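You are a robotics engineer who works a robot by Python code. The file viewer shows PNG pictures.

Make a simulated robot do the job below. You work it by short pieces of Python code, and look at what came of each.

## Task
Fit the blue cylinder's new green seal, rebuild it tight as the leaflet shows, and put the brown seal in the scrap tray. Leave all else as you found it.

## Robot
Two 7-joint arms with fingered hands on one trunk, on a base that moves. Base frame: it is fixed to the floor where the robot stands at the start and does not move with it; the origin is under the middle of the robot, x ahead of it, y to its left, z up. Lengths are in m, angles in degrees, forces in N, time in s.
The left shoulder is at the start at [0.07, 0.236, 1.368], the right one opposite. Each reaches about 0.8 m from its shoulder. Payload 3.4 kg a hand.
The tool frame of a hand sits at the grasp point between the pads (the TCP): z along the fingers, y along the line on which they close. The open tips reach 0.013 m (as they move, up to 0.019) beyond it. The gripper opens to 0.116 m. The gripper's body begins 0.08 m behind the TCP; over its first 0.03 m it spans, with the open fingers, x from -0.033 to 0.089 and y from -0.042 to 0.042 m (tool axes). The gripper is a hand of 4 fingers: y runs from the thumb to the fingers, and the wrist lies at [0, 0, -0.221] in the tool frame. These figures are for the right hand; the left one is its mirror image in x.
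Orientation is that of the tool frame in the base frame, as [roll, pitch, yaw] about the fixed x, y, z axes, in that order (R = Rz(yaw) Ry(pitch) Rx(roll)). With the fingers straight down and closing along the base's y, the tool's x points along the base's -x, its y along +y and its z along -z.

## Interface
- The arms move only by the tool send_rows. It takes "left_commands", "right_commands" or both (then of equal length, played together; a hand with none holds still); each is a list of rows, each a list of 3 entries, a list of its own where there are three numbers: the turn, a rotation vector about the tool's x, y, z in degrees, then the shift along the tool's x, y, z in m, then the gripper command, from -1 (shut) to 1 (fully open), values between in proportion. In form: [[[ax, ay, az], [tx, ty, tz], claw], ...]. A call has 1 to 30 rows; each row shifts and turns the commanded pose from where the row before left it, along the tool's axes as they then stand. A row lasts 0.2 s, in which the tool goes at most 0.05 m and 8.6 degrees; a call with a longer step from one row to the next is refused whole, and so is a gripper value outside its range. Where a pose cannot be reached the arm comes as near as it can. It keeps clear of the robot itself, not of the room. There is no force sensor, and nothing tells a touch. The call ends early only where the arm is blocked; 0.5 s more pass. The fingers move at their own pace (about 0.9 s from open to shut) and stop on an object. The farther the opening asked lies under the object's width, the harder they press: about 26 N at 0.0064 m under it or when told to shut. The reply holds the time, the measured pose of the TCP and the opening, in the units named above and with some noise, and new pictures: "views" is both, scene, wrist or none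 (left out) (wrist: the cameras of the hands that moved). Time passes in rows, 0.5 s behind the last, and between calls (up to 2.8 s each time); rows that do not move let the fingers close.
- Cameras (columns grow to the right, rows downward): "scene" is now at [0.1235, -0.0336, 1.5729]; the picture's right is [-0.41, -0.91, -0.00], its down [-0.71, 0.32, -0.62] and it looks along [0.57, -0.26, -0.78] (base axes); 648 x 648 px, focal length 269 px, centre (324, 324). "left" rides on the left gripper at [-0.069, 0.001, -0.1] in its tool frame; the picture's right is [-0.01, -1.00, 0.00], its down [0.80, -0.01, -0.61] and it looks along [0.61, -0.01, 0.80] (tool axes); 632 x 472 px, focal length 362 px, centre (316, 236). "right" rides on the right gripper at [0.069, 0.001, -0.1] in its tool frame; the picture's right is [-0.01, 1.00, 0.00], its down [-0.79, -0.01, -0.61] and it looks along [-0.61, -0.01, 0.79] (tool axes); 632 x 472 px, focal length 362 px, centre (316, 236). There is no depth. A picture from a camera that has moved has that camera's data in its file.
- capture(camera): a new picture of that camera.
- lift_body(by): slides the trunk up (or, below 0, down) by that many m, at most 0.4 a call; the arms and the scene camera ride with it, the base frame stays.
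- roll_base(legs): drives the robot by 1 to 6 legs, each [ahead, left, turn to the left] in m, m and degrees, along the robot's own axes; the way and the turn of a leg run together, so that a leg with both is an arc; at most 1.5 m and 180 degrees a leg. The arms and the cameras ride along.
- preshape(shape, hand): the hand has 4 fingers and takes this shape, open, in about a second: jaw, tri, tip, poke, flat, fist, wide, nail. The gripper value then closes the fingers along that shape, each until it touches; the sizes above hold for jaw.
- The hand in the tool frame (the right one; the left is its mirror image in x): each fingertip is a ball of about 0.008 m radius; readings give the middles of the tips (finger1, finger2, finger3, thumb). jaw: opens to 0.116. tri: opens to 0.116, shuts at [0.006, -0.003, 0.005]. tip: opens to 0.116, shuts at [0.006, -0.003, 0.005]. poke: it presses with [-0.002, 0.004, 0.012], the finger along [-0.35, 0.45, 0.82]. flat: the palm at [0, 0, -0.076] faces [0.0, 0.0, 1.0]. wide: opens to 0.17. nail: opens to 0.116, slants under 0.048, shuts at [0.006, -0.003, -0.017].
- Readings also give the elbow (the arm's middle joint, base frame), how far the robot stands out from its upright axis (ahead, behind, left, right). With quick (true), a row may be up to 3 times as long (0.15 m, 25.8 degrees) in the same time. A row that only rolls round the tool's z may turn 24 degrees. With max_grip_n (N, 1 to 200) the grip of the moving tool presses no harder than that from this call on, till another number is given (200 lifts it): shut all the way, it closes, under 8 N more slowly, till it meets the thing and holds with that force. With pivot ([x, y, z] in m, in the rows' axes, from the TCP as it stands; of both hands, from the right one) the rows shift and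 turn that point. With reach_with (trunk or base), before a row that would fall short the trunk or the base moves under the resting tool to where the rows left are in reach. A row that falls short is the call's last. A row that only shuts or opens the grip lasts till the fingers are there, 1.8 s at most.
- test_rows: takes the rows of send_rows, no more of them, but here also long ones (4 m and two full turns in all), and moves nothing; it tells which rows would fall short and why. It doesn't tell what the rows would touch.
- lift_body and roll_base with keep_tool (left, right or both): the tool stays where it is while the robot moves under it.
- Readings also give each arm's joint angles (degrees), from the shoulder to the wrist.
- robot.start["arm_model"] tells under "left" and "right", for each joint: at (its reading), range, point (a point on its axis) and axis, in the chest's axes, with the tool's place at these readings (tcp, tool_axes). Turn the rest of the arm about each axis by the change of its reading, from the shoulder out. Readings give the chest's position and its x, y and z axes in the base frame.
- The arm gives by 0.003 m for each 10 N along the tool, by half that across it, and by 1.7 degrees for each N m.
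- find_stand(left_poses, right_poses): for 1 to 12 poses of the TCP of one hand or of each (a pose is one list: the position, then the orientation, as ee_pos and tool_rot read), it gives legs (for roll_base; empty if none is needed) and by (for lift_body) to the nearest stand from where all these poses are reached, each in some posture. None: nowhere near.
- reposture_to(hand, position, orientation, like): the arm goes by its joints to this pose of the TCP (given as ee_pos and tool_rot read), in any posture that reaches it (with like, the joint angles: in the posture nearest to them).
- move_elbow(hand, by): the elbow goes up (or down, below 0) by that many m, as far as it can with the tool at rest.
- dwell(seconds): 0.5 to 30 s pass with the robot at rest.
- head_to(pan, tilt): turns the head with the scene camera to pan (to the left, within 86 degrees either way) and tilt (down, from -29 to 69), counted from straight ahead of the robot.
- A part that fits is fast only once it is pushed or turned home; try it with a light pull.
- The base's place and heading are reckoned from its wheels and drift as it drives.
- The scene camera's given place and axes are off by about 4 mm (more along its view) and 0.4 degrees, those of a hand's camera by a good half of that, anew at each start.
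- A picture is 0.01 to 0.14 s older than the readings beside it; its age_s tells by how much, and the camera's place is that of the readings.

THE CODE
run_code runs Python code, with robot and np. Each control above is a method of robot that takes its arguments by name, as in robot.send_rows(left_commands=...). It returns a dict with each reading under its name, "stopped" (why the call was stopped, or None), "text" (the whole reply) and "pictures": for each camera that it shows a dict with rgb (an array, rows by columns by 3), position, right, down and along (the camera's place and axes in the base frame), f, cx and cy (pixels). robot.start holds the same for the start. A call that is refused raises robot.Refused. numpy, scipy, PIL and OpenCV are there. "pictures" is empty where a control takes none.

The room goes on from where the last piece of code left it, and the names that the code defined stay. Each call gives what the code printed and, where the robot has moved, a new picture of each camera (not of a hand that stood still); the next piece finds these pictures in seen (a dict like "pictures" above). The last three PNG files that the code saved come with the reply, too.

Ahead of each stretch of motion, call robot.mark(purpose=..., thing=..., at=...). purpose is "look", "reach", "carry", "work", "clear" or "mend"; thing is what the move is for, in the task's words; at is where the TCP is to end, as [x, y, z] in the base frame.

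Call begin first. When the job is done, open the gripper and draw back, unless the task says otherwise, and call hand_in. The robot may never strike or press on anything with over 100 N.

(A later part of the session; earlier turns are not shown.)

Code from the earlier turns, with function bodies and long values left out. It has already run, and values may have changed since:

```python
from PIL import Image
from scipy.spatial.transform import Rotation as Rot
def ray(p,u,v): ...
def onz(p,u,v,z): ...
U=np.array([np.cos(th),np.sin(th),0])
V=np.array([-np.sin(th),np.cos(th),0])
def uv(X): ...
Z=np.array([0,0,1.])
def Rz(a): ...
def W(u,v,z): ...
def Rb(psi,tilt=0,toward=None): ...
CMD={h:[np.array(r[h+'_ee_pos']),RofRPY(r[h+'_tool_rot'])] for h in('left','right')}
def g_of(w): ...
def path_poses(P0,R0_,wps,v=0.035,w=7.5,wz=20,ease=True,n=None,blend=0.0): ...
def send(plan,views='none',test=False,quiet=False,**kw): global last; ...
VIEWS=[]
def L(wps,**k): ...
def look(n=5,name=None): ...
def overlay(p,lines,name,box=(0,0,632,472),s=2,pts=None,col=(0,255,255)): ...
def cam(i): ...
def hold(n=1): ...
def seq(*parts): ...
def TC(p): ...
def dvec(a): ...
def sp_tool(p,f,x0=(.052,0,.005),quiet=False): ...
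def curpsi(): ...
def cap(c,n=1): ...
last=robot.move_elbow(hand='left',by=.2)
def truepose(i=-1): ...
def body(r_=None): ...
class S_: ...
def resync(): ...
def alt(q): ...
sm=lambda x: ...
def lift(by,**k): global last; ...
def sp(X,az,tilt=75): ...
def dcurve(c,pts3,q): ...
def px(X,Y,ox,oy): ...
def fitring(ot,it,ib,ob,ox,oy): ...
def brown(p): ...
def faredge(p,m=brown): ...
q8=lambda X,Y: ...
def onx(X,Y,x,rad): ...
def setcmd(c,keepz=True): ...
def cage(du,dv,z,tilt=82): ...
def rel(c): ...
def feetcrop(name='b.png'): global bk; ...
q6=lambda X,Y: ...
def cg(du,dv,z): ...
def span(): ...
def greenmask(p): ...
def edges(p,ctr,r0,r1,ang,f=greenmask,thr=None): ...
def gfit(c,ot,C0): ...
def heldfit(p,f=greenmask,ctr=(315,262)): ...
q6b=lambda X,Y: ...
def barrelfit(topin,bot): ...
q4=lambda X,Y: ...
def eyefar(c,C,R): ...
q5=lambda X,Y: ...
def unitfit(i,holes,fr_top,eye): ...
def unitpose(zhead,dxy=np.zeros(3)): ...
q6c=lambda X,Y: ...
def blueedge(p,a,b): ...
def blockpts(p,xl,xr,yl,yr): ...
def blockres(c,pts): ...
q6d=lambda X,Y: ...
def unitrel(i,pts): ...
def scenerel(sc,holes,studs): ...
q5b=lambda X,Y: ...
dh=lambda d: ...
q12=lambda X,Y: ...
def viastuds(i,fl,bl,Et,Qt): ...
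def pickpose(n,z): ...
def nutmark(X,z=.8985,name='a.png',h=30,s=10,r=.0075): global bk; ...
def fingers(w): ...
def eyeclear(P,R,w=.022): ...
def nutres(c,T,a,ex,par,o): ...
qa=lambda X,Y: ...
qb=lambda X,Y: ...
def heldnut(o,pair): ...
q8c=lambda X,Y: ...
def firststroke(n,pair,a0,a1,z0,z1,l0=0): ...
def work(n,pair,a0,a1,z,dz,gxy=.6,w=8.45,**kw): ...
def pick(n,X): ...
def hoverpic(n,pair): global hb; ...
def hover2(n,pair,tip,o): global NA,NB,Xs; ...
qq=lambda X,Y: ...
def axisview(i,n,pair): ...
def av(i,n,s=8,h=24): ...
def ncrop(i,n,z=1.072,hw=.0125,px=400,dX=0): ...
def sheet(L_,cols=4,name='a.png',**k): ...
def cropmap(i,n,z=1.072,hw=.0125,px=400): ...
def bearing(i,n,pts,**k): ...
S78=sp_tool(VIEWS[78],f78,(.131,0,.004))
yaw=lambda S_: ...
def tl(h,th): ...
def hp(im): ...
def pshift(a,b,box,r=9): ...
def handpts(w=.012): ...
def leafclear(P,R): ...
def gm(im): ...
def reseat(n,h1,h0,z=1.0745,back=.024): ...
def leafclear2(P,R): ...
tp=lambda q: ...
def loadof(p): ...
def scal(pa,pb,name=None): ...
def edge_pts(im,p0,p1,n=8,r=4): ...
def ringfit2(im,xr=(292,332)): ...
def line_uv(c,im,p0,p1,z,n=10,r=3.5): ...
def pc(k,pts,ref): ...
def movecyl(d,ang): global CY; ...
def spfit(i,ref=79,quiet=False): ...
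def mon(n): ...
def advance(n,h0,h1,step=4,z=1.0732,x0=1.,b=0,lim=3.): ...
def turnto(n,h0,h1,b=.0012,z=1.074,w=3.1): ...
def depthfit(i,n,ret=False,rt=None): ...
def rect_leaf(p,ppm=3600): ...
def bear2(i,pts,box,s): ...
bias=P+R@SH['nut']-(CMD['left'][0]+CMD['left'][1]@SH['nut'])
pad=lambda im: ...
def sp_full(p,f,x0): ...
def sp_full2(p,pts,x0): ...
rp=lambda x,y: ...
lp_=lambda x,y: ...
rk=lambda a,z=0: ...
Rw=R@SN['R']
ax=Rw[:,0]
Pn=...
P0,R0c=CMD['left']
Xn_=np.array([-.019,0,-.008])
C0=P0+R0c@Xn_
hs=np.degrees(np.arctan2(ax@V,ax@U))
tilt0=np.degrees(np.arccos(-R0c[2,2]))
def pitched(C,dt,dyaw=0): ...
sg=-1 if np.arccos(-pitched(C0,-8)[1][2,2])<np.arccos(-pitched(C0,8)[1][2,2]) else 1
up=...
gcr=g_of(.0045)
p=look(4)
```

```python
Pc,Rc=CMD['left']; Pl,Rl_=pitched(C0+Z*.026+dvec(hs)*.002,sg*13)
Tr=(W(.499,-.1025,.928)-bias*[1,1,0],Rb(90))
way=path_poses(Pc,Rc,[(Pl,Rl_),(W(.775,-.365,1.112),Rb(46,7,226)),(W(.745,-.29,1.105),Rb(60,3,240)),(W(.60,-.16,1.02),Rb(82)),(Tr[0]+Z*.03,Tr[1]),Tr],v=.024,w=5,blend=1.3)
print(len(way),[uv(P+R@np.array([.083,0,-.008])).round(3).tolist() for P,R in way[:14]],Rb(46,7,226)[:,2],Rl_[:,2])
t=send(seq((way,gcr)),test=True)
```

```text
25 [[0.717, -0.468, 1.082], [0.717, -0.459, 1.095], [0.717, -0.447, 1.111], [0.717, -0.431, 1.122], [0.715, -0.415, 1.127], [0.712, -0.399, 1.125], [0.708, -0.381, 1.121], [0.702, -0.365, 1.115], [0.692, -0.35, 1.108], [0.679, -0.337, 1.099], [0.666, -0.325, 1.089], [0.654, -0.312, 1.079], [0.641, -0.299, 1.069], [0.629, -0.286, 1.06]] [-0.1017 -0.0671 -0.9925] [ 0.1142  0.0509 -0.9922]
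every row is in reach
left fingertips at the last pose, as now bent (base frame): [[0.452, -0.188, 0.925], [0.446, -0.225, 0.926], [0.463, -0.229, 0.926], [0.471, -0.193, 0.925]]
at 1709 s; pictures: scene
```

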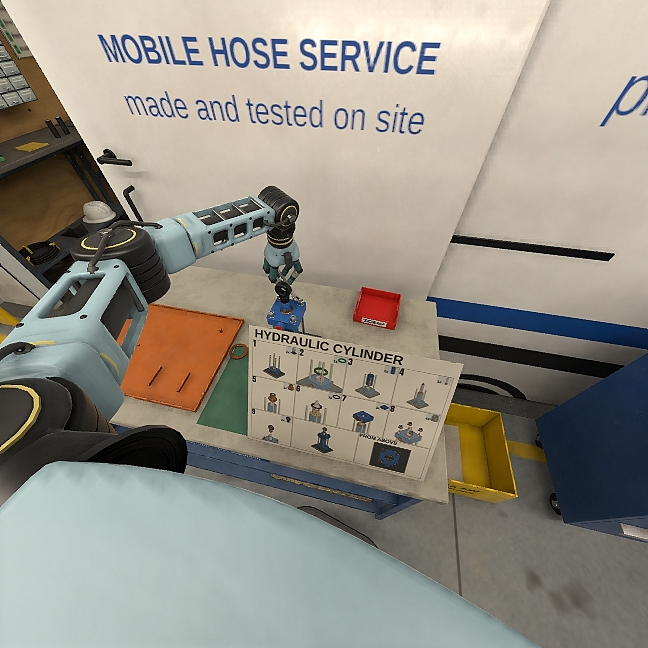

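```python
way=path_poses(Pc,Rc,[(Pl+Z*.004,Rl_),(W(.782,-.375,1.116),Rb(45,4,45)),(W(.75,-.29,1.108),Rb(60,1,60)),(W(.60,-.16,1.02),Rb(82)),(Tr[0]+Z*.03,Tr[1]),Tr],v=.024,w=5,blend=1.1)
way=[(Pc+(way[0][0]-Pc)*.4,Rc)]+way
print(len(way),[uv(P+R@np.array([.083,0,-.008])).round(3).tolist() for P,R in way[:10]])
t=send(seq((way,gcr)),test=True)
if 'every row' in t['text']:
    robot.mark(purpose='mend',thing='spanner, back to the rails for a new grip',at=[float(x) for x in Tr[0]-Z*.025])
    send(seq((way,gcr))); p=look(5,'a.png'); print(last['left_fingertips'])
```

```text
25 [[0.716, -0.469, 1.075], [0.716, -0.468, 1.082], [0.718, -0.458, 1.098], [0.72, -0.442, 1.111], [0.72, -0.423, 1.117], [0.717, -0.405, 1.117], [0.713, -0.386, 1.116], [0.708, -0.368, 1.113], [0.698, -0.353, 1.107], [0.685, -0.34, 1.098]]
every row is in reach
left fingertips at the last pose, as now bent (base frame): [[0.452, -0.188, 0.925], [0.445, -0.225, 0.925], [0.463, -0.229, 0.925], [0.471, -0.193, 0.925]]
left uvz [ 0.4939 -0.1039  0.9283] err mm [-2.8 -1.7  0.3] rot err [ 0.27 -0.16  0.43] w 0.0026 q [51.7, 97.7, -99.8, 83.3, -76.4, 43.3, -7.7] chest z 1.3644 
view 457
[[-0.0185, 0.0103, 0.0048], [0.0191, 0.0082, 0.0036], [0.0186, -0.0077, 0.0042], [-0.0188, -0.0099, 0.0054]]
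at 1715 s; pictures: scene, left, a.png
```

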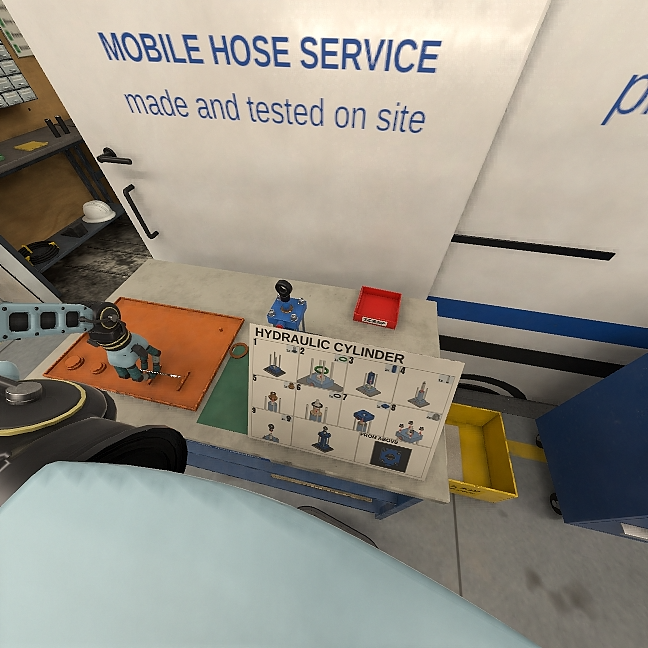

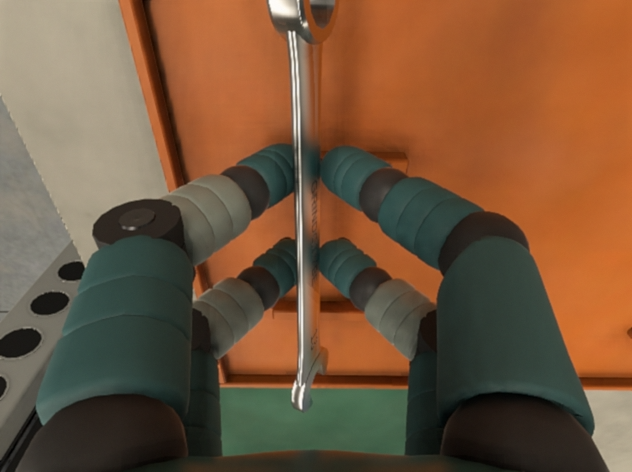

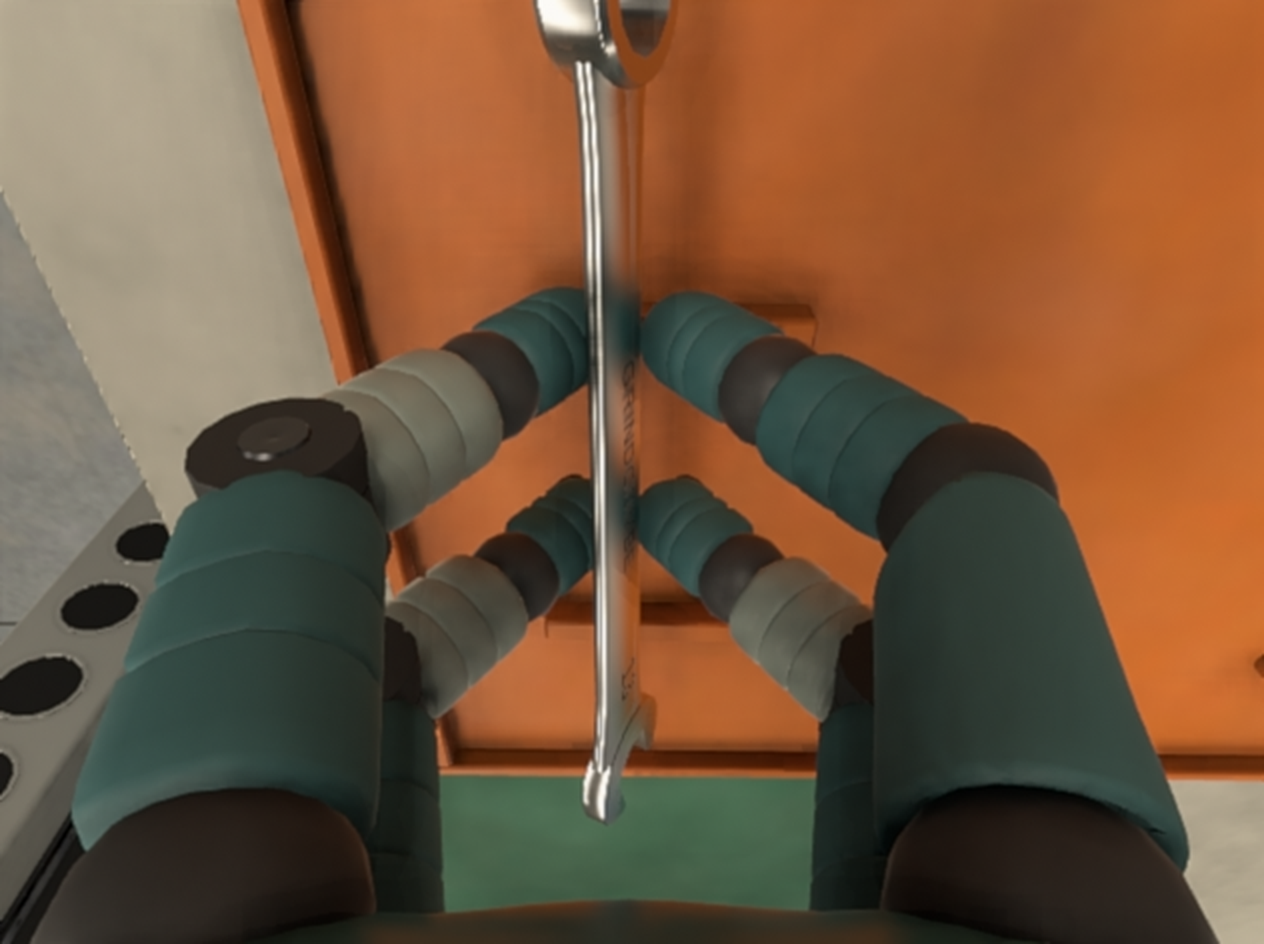

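```python
VIEWS[457]['load']=20; c=cam(457); print('rail',uv(onz(c,407,163,.894)).round(4),uv(onz(c,273,313,.894)).round(4),uv(onz(c,273,303,.886)).round(4),'TCP',uv(c['P']).round(4))
o,d=ray(TC(VIEWS[457]),313,182); print('G in tool',o+d*(-.009-o[2])/d[2])
r1_=onz(c,407,163,.894); P0,R0c=CMD['left']; off=P0-c['P']
Tg=W(.5005,uv(r1_)[1]-.0035,.9036)+off; Rg=Rb(90,15,0); print(uv(Tg-off))
```

```text
rail [ 0.5296 -0.0977  0.894 ] [ 0.4708 -0.1885  0.894 ] [ 0.47   -0.1892  0.886 ] TCP [ 0.4927 -0.104   0.928 ]
G in tool [-0.0208  0.0005 -0.009 ]
[ 0.5005 -0.1012  0.9036]
at 1715 s; pictures: none, as the robot has not moved
```

```python
import inspect, linecache
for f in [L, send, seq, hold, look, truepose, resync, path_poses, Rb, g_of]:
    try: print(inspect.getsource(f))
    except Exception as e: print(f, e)
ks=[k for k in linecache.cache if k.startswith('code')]
ks.sort(key=lambda k:int(k[4:]) if k[4:].isdigit() else -1)
print(ks[-5:])
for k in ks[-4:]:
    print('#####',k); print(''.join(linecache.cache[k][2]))
```

```text
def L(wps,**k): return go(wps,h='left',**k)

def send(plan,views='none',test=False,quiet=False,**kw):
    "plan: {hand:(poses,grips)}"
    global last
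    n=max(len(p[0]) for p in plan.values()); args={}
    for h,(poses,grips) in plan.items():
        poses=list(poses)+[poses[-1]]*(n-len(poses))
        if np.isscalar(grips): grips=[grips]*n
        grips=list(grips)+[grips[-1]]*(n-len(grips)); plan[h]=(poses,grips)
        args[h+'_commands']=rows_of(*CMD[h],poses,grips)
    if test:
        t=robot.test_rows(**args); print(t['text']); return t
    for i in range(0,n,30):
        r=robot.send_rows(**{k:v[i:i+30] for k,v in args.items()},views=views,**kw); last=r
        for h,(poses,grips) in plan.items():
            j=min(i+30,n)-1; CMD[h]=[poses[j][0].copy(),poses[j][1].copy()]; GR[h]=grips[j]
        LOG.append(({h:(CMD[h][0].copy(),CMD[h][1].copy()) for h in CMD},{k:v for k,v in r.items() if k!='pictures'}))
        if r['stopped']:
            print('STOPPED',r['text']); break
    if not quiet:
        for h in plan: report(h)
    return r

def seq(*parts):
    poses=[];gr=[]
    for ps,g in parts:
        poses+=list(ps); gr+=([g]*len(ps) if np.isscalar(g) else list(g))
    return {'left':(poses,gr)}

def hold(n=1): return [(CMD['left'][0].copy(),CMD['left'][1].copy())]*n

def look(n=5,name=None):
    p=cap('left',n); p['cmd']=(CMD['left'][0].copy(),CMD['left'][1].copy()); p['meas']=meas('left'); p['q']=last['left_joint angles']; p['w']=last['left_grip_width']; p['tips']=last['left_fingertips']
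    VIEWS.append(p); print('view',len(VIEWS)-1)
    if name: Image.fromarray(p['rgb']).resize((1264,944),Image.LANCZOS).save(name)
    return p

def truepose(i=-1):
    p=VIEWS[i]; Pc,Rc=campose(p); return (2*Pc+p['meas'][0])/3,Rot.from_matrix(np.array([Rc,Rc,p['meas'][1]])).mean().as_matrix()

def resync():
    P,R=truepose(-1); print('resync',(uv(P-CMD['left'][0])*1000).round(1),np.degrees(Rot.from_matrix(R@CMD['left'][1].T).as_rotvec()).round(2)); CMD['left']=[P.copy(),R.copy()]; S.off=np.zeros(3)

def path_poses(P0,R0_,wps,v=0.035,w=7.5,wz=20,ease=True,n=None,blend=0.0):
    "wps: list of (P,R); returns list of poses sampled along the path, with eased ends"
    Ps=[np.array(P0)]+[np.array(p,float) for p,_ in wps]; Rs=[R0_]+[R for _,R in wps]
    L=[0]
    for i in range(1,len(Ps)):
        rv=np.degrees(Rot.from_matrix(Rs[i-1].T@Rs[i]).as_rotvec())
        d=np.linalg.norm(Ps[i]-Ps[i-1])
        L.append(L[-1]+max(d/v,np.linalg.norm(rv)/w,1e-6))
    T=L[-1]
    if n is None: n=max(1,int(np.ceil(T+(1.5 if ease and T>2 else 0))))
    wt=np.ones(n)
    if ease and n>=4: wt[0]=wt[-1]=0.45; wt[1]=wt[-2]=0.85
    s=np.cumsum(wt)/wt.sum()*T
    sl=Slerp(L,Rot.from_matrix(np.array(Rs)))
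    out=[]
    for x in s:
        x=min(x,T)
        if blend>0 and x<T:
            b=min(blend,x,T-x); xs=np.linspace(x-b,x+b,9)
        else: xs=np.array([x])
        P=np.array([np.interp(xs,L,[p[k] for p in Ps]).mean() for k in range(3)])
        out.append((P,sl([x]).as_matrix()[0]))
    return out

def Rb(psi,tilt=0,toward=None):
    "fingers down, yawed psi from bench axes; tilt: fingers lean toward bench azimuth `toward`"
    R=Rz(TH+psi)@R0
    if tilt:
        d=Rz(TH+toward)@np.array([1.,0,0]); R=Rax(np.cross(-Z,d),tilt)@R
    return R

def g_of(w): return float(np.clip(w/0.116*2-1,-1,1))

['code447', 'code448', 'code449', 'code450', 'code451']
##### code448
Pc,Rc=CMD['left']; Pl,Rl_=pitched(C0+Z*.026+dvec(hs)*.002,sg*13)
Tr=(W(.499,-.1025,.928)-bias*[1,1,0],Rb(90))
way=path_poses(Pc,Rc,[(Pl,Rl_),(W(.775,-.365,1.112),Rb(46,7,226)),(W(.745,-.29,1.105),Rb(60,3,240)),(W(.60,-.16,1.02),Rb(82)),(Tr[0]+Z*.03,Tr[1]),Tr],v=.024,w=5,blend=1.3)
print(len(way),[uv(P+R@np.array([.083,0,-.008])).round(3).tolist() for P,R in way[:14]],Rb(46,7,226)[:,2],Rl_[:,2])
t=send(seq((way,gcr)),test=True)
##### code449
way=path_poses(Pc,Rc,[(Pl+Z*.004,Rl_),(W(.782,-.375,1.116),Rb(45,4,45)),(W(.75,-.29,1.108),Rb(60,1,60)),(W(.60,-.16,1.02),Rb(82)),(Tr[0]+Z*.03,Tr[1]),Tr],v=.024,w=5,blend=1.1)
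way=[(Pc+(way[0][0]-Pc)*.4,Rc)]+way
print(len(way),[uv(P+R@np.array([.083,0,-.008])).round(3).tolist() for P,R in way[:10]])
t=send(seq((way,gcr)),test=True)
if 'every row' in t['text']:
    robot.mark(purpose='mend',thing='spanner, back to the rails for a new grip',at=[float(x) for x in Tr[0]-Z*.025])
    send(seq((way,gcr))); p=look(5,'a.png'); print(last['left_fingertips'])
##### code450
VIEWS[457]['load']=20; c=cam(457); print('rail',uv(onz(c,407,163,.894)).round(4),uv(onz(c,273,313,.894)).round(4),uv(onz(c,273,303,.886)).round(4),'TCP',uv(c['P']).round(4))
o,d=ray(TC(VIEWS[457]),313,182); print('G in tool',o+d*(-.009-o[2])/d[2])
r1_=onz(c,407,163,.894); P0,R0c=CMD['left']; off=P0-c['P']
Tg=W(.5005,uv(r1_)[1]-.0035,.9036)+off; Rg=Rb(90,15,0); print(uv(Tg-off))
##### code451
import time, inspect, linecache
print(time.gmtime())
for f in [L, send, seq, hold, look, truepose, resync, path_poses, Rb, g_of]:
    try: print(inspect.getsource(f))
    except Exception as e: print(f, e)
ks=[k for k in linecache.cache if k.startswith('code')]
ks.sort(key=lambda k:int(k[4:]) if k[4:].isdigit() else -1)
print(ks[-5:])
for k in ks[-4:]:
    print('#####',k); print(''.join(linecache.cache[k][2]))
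at 1715 s; pictures: none, as the robot has not moved
```

```python
Image.fromarray(VIEWS[457]['rgb']).resize((1264,944),Image.LANCZOS).save('a.png')
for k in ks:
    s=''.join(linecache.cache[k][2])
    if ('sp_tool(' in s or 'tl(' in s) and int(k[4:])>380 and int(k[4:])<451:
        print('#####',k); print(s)
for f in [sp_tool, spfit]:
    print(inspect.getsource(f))
```

```text
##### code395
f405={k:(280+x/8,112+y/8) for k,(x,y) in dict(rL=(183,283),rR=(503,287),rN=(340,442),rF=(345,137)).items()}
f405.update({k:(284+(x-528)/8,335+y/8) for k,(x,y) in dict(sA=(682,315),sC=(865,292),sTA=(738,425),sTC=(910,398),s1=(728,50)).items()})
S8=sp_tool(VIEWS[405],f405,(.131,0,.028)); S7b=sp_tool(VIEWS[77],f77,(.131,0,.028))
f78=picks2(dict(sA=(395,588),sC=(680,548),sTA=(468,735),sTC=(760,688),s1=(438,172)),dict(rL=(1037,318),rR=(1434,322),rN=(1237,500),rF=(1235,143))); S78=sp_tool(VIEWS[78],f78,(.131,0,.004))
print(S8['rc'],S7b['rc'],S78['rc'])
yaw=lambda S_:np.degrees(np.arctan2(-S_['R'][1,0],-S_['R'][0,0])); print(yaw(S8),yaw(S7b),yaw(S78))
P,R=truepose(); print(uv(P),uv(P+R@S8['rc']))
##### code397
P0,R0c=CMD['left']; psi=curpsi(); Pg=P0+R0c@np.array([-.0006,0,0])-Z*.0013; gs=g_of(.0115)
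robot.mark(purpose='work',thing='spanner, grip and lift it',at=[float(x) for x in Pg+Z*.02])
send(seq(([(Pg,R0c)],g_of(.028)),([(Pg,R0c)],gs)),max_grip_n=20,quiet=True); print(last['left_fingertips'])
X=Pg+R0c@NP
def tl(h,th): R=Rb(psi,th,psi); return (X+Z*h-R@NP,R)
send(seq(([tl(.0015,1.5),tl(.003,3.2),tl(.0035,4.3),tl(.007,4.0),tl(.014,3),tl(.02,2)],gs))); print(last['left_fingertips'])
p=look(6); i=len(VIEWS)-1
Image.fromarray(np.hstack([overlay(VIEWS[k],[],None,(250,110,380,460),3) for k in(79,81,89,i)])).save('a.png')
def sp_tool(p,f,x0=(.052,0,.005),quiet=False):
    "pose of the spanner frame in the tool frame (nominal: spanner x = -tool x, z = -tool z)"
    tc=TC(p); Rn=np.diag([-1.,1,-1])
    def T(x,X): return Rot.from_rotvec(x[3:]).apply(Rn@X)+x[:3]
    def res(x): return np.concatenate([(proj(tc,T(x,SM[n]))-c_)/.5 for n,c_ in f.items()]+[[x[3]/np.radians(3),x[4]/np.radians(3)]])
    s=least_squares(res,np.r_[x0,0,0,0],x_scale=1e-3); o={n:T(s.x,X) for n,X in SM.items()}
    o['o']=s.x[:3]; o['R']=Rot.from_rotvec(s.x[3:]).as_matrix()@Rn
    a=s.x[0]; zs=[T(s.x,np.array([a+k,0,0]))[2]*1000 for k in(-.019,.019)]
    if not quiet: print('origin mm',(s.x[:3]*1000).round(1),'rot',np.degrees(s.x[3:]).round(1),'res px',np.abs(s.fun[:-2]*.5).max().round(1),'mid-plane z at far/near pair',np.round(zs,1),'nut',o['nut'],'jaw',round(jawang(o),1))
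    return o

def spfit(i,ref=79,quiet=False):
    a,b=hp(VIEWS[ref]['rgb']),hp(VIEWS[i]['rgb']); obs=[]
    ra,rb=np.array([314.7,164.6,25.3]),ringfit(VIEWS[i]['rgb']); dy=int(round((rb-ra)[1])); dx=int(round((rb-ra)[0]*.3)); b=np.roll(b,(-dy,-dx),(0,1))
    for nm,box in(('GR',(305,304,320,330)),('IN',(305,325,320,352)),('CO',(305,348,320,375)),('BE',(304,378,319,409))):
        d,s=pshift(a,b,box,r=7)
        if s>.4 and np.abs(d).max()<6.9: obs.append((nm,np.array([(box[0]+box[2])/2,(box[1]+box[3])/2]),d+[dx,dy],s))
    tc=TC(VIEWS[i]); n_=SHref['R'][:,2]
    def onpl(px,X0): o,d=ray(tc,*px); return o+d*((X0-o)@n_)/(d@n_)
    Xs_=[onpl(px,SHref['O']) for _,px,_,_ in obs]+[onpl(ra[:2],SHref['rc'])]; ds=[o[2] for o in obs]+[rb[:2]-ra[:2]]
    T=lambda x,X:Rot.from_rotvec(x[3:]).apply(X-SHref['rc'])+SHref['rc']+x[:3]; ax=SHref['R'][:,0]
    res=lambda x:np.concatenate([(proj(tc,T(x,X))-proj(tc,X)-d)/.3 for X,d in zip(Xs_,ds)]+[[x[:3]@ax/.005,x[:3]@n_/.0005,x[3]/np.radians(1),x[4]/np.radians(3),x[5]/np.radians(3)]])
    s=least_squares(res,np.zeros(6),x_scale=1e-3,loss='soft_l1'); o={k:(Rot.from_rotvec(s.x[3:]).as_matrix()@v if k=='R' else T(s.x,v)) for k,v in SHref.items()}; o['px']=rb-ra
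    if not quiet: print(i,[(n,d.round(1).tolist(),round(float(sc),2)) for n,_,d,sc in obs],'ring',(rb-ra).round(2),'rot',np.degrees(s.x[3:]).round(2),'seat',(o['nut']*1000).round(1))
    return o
at 1715 s; pictures: a.png
```

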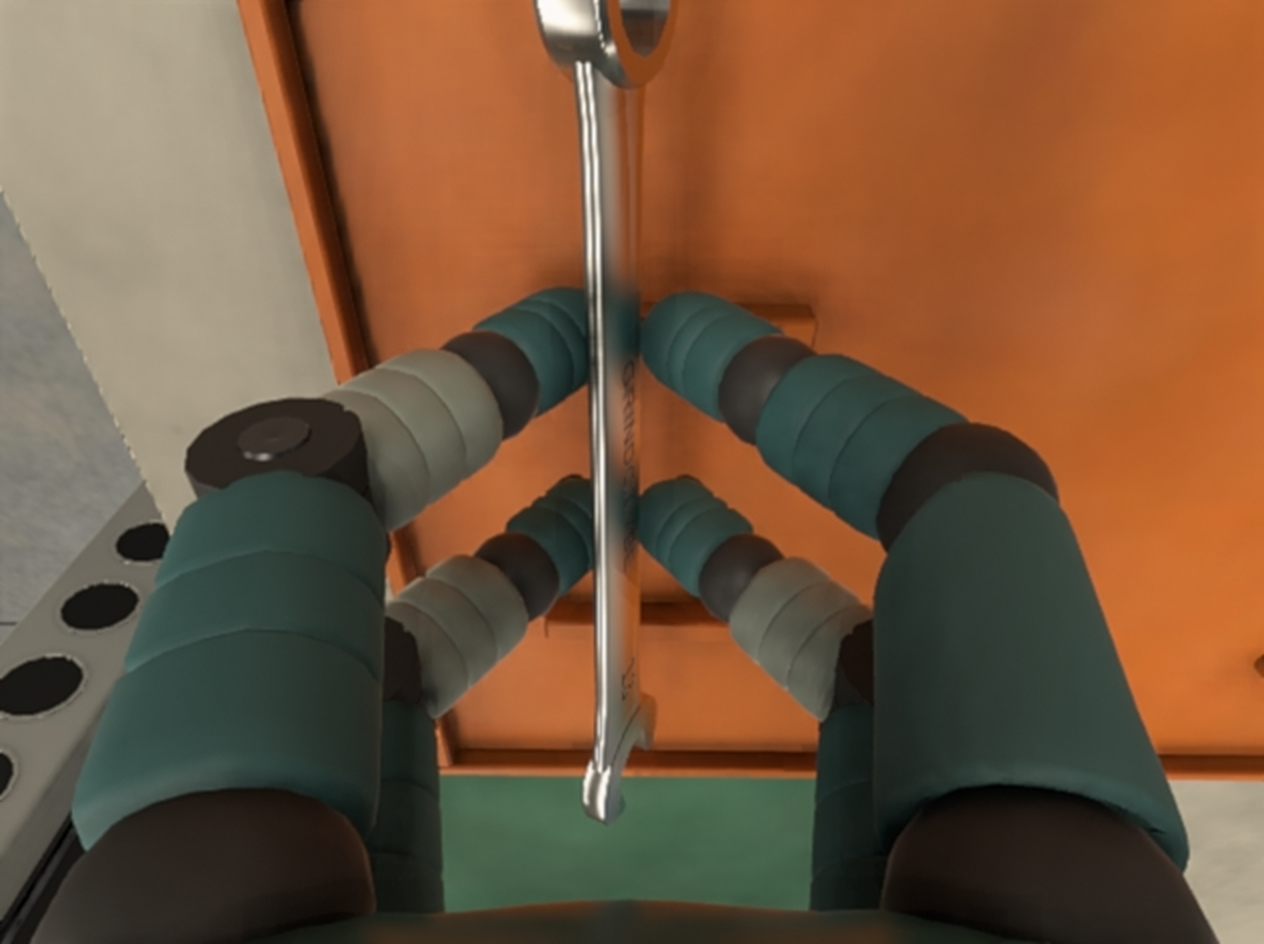

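```python
robot.mark(purpose='mend',thing='spanner, lay it on the rails for a new grip',at=[float(x) for x in Tg])
way=path_poses(*CMD['left'],[(Tg+Z*.006,Rg),(Tg,Rg)],v=.007,w=4)
print(len(way))
send(seq((way,gcr))); p=look(5,'a.png'); print(last['left_fingertips'],last['left_grip_width'])
```

```text
7
left uvz [ 0.5049 -0.1023  0.9049] err mm [ 0.4 -2.9  1.3] rot err [ 0.47 -0.2   0.43] w 0.0032 q [50.2, 98.7, -108.1, 85.8, -66.9, 18.9, -15.9] chest z 1.3644 
view 458
[[-0.0187, 0.0108, 0.0049], [0.0191, 0.0082, 0.0036], [0.0186, -0.0077, 0.0042], [-0.0188, -0.0099, 0.0054]] 0.0032
at 1717 s; pictures: scene, left, a.png
```

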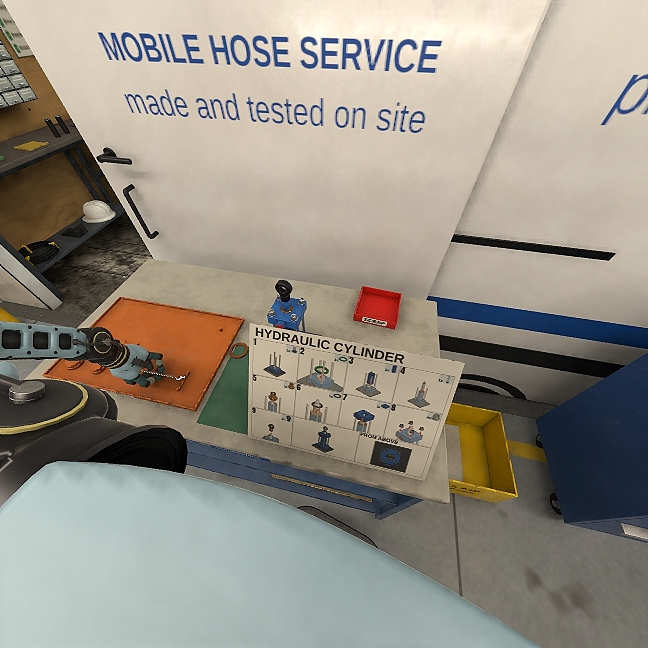

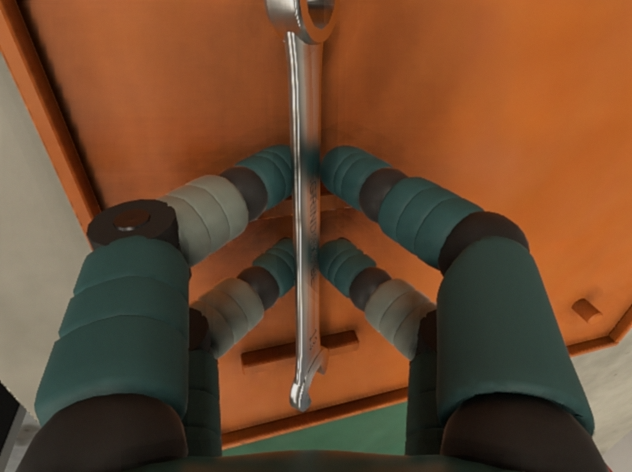

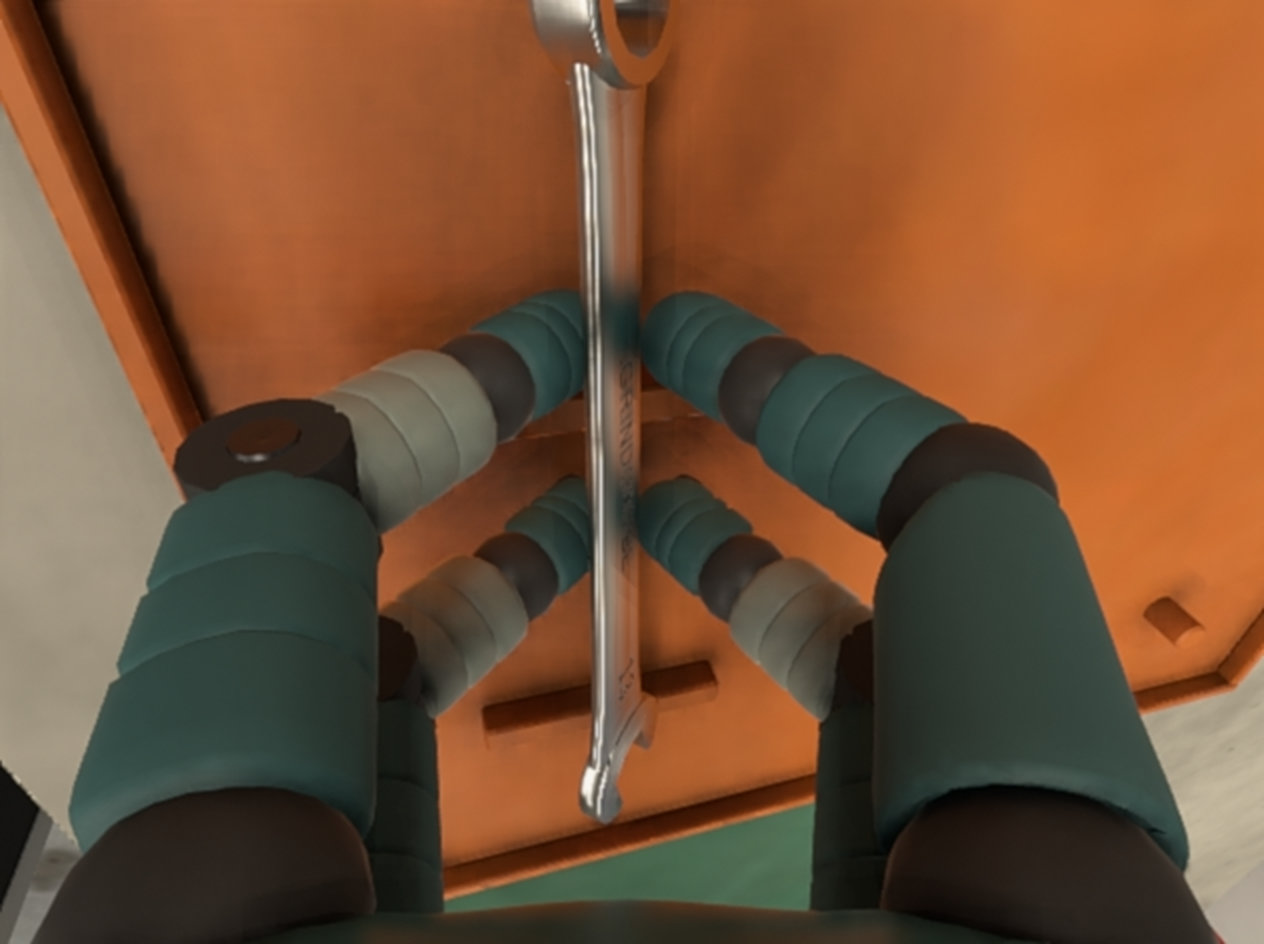

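```python
VIEWS[458]['load']=20; c=cam(458); P,R=truepose(); print(uv(P),uv(c['P']))
print('rail2 top corners',[uv(onz(c,*px,.894)).round(4) for px in ((241.5,354),(356,330))],'rail1',[uv(onz(c,*px,.894)).round(4) for px in((285,200),(335,193))])
for nm,X in dict(near=(-.019,0,-.008),far=(.019,0,-.008),jaw=(.084,0,-.008)).items(): print(nm,uv(c['P']+c['R']@np.array(X)).round(4) if 'R' in c else uv(P+R@np.array(X)).round(4))
overlay(VIEWS[458],[],'a.png',(230,300,380,430),7)
```

```text
[ 0.5037 -0.1013  0.9046] [ 0.504  -0.1016  0.9047]
rail2 top corners [array([ 0.4726, -0.1774,  0.894 ]), array([ 0.5291, -0.1776,  0.894 ])] rail1 [array([ 0.4962, -0.0975,  0.894 ]), array([ 0.5144, -0.0972,  0.894 ])]
near [ 0.5018 -0.0827  0.9126]
far [ 0.5021 -0.1207  0.9122]
jaw [ 0.5026 -0.1857  0.9116]
at 1717 s; pictures: a.png
```

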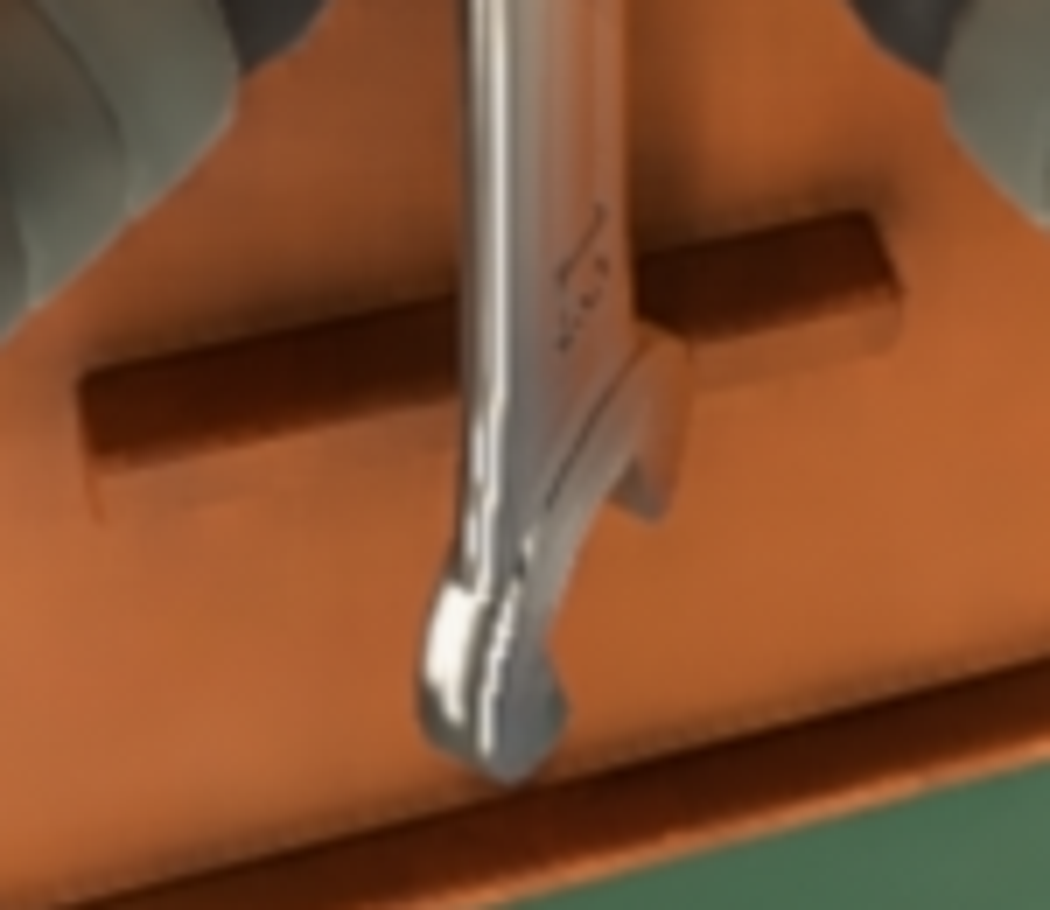

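```python
P0,R0c=CMD['left']
ps=[(P0-Z*.002,R0c),(P0-Z*.0035,R0c),(P0-Z*.0035,R0c),(P0-Z*.0032,Rb(90,13,0)),(P0-Z*.003-U*.001,Rb(90,11,0)),(P0-Z*.003-U*.002,Rb(90,9,0))]
gg=[gcr,gcr,g_of(.008),g_of(.0115),g_of(.015),g_of(.0185)]
send(seq((ps,gg)),max_grip_n=2); p=look(5,'a.png'); print(last['left_fingertips'],last['left_grip_width'])
```

```text
left uvz [ 0.502  -0.101   0.9016] err mm [-0.5 -1.6  1. ] rot err [ 0.39 -0.09  0.33] w 0.019 q [50.0, 96.5, -105.3, 82.6, -70.2, 27.6, -12.6] chest z 1.3644 
view 459
[[-0.019, 0.0182, 0.0047], [0.0187, 0.017, 0.0049], [0.0182, -0.0172, 0.0049], [-0.0182, -0.0172, 0.005]] 0.019
at 1719 s; pictures: scene, left, a.png
```

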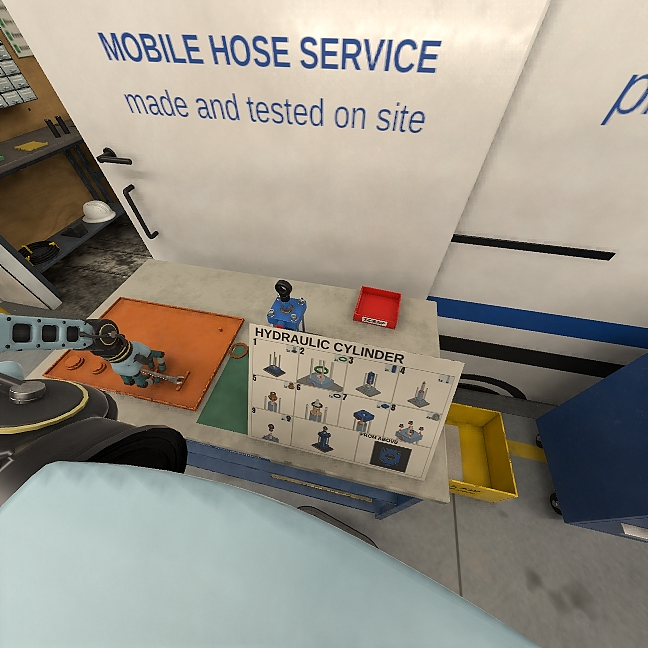

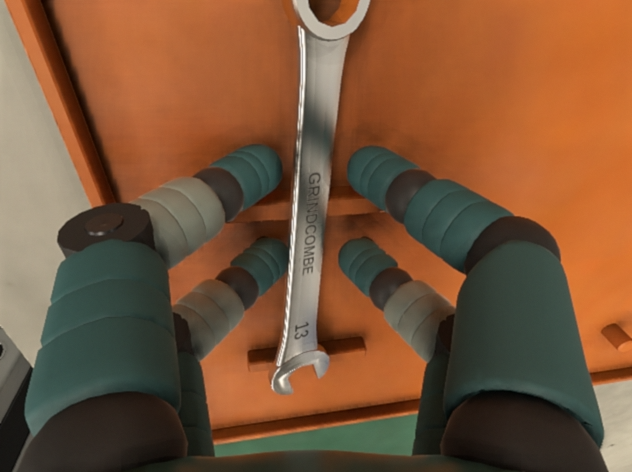

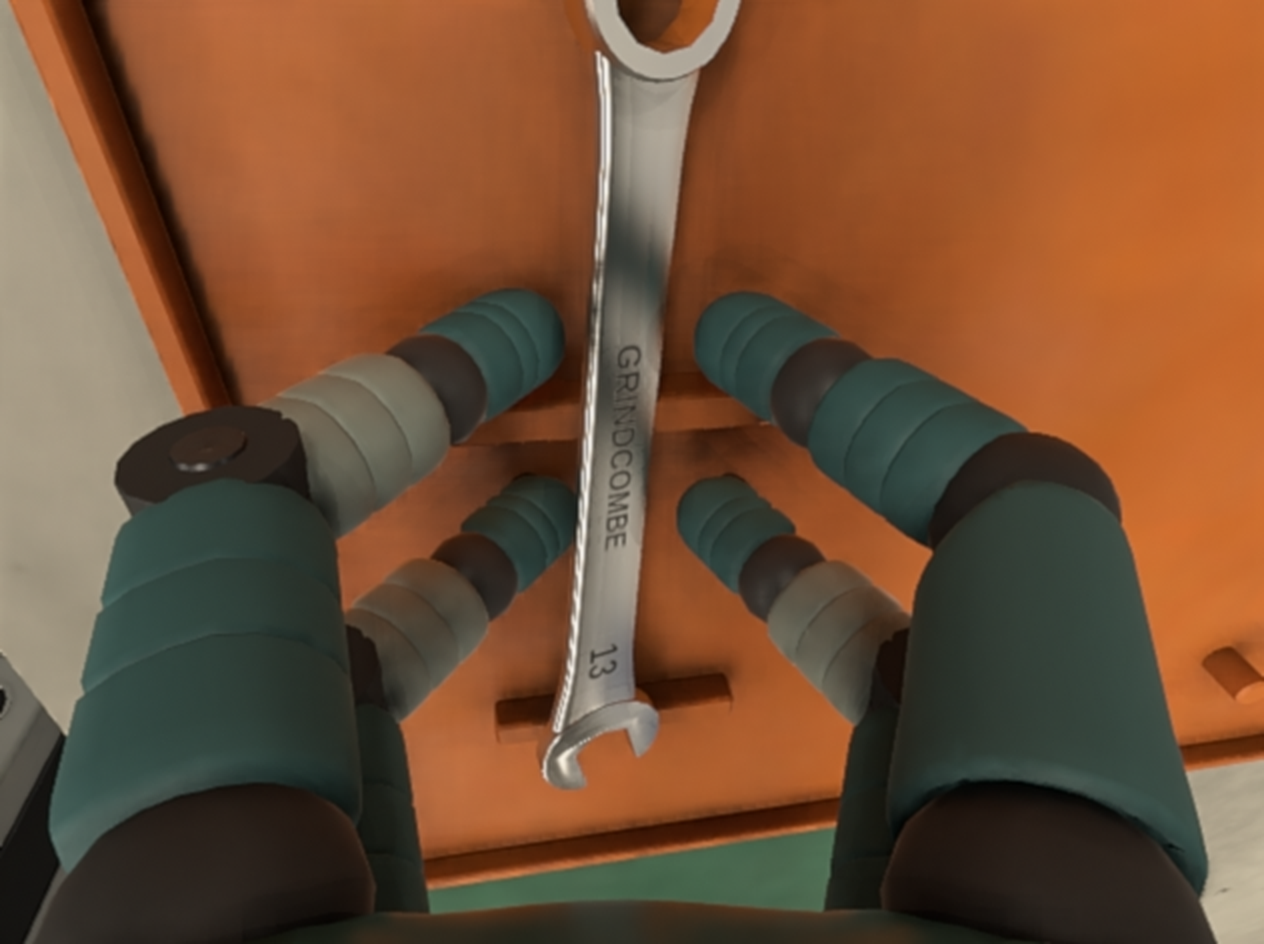

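```python
P0,R0c=CMD['left']
ps=[(P0+Z*.0003-U*.001,Rb(90,6,0)),(P0+Z*.001-U*.002,Rb(90,3,0)),(P0+Z*.003-U*.003,Rb(90))]
gg=[g_of(.023),g_of(.029),g_of(.036)]
send(seq((ps,gg)),max_grip_n=20); p=look(5,'a.png'); print(last['left_fingertips'],last['left_grip_width'])
```

```text
left uvz [ 0.4994 -0.1004  0.9063] err mm [-0.1 -0.9  2.7] rot err [ 0.78 -0.17  0.53] w 0.0355 q [50.7, 93.2, -101.7, 78.1, -73.9, 40.8, -9.3] chest z 1.3644 
view 460
[[-0.0196, 0.027, 0.0049], [0.0186, 0.0259, 0.0051], [0.0192, -0.0261, 0.0047], [-0.0179, -0.026, 0.0052]] 0.0355
at 1720 s; pictures: scene, left, a.png
```

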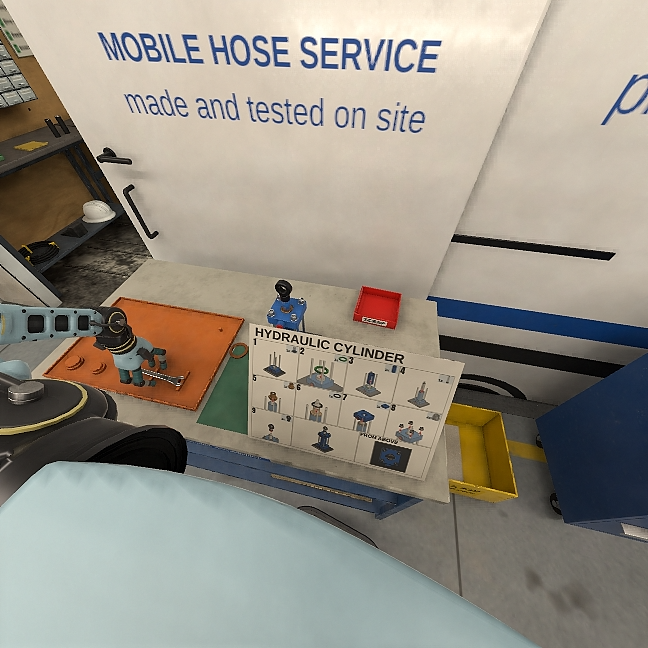

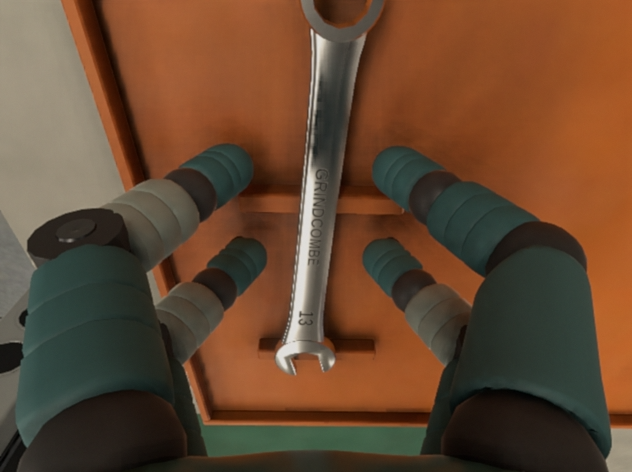

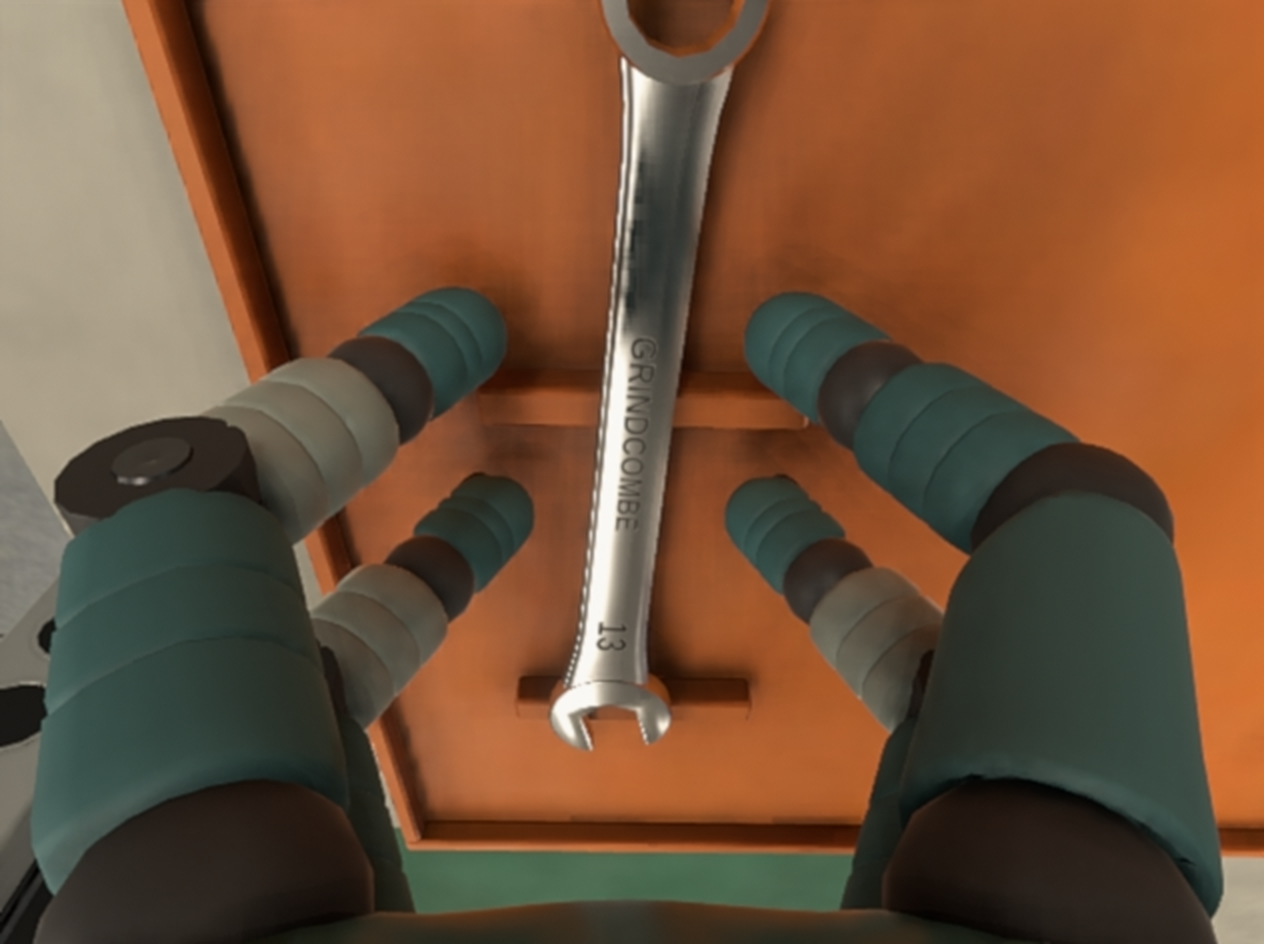

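```python
P,R=truepose()
f460=dict(rN=(340.5,27.5),sTA=(295.5,375),sTC=(323.5,372),G=(322,170.5),s1=(305,312))
S9=sp_tool(VIEWS[460],f460,(.085,0,.009)); rc=P+R@S9['rc']; axw=R@S9['R'][:,0]; az=np.degrees(np.arctan2(axw@V,axw@U)); print(uv(rc),az,uv(P+R@S9['o']), 'yaw ref',yaw(S78),yaw(S9))
off=CMD['left'][0]-P; Rh=Rb(curpsi()+(az-np.degrees(np.arctan2(-(R[:,0]@V),-(R[:,0]@U))))); Ph=rc-Rh@np.array([-.0215,0,0]); Ph[2]=.922; print(uv(Ph),curpsi())
robot.mark(purpose='reach',thing='spanner',at=[float(x) for x in Ph-Z*.022])
L([(CMD['left'][0]+Z*.014,CMD['left'][1]),(Ph+off,Rh)],v=.016,blend=.6,g=g_of(.034))
p=look(6); i=len(VIEWS)-1
Image.fromarray(np.hstack([overlay(p,[],None,(280,112,346,178),8),overlay(p,[],None,(284,335,350,401),8)])).save('a.png')
```

```text
origin mm [84.7  6.6  6.3] rot [ 1.2 -0.3  5. ] res px 4.1 mid-plane z at far/near pair [5.9 5.7] nut [0.085  0.0033 0.0036] jaw 9.5
[ 0.5043 -0.0348  0.9067] 85.47607568876087 [ 0.4926 -0.1843  0.8989] yaw ref 0.148250513583065 5.008748454430493
[ 0.5024 -0.0562  0.922 ] 90.0
left uvz [ 0.5028 -0.0574  0.92  ] err mm [-0.6 -1.4  0.8] rot err [ 0.32 -0.31  0.64] w 0.0332 q [50.6, 92.3, -101.3, 68.2, -64.1, 44.4, -27.0] chest z 1.3644 
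view 461
at 1722 s; pictures: scene, left, a.png
```

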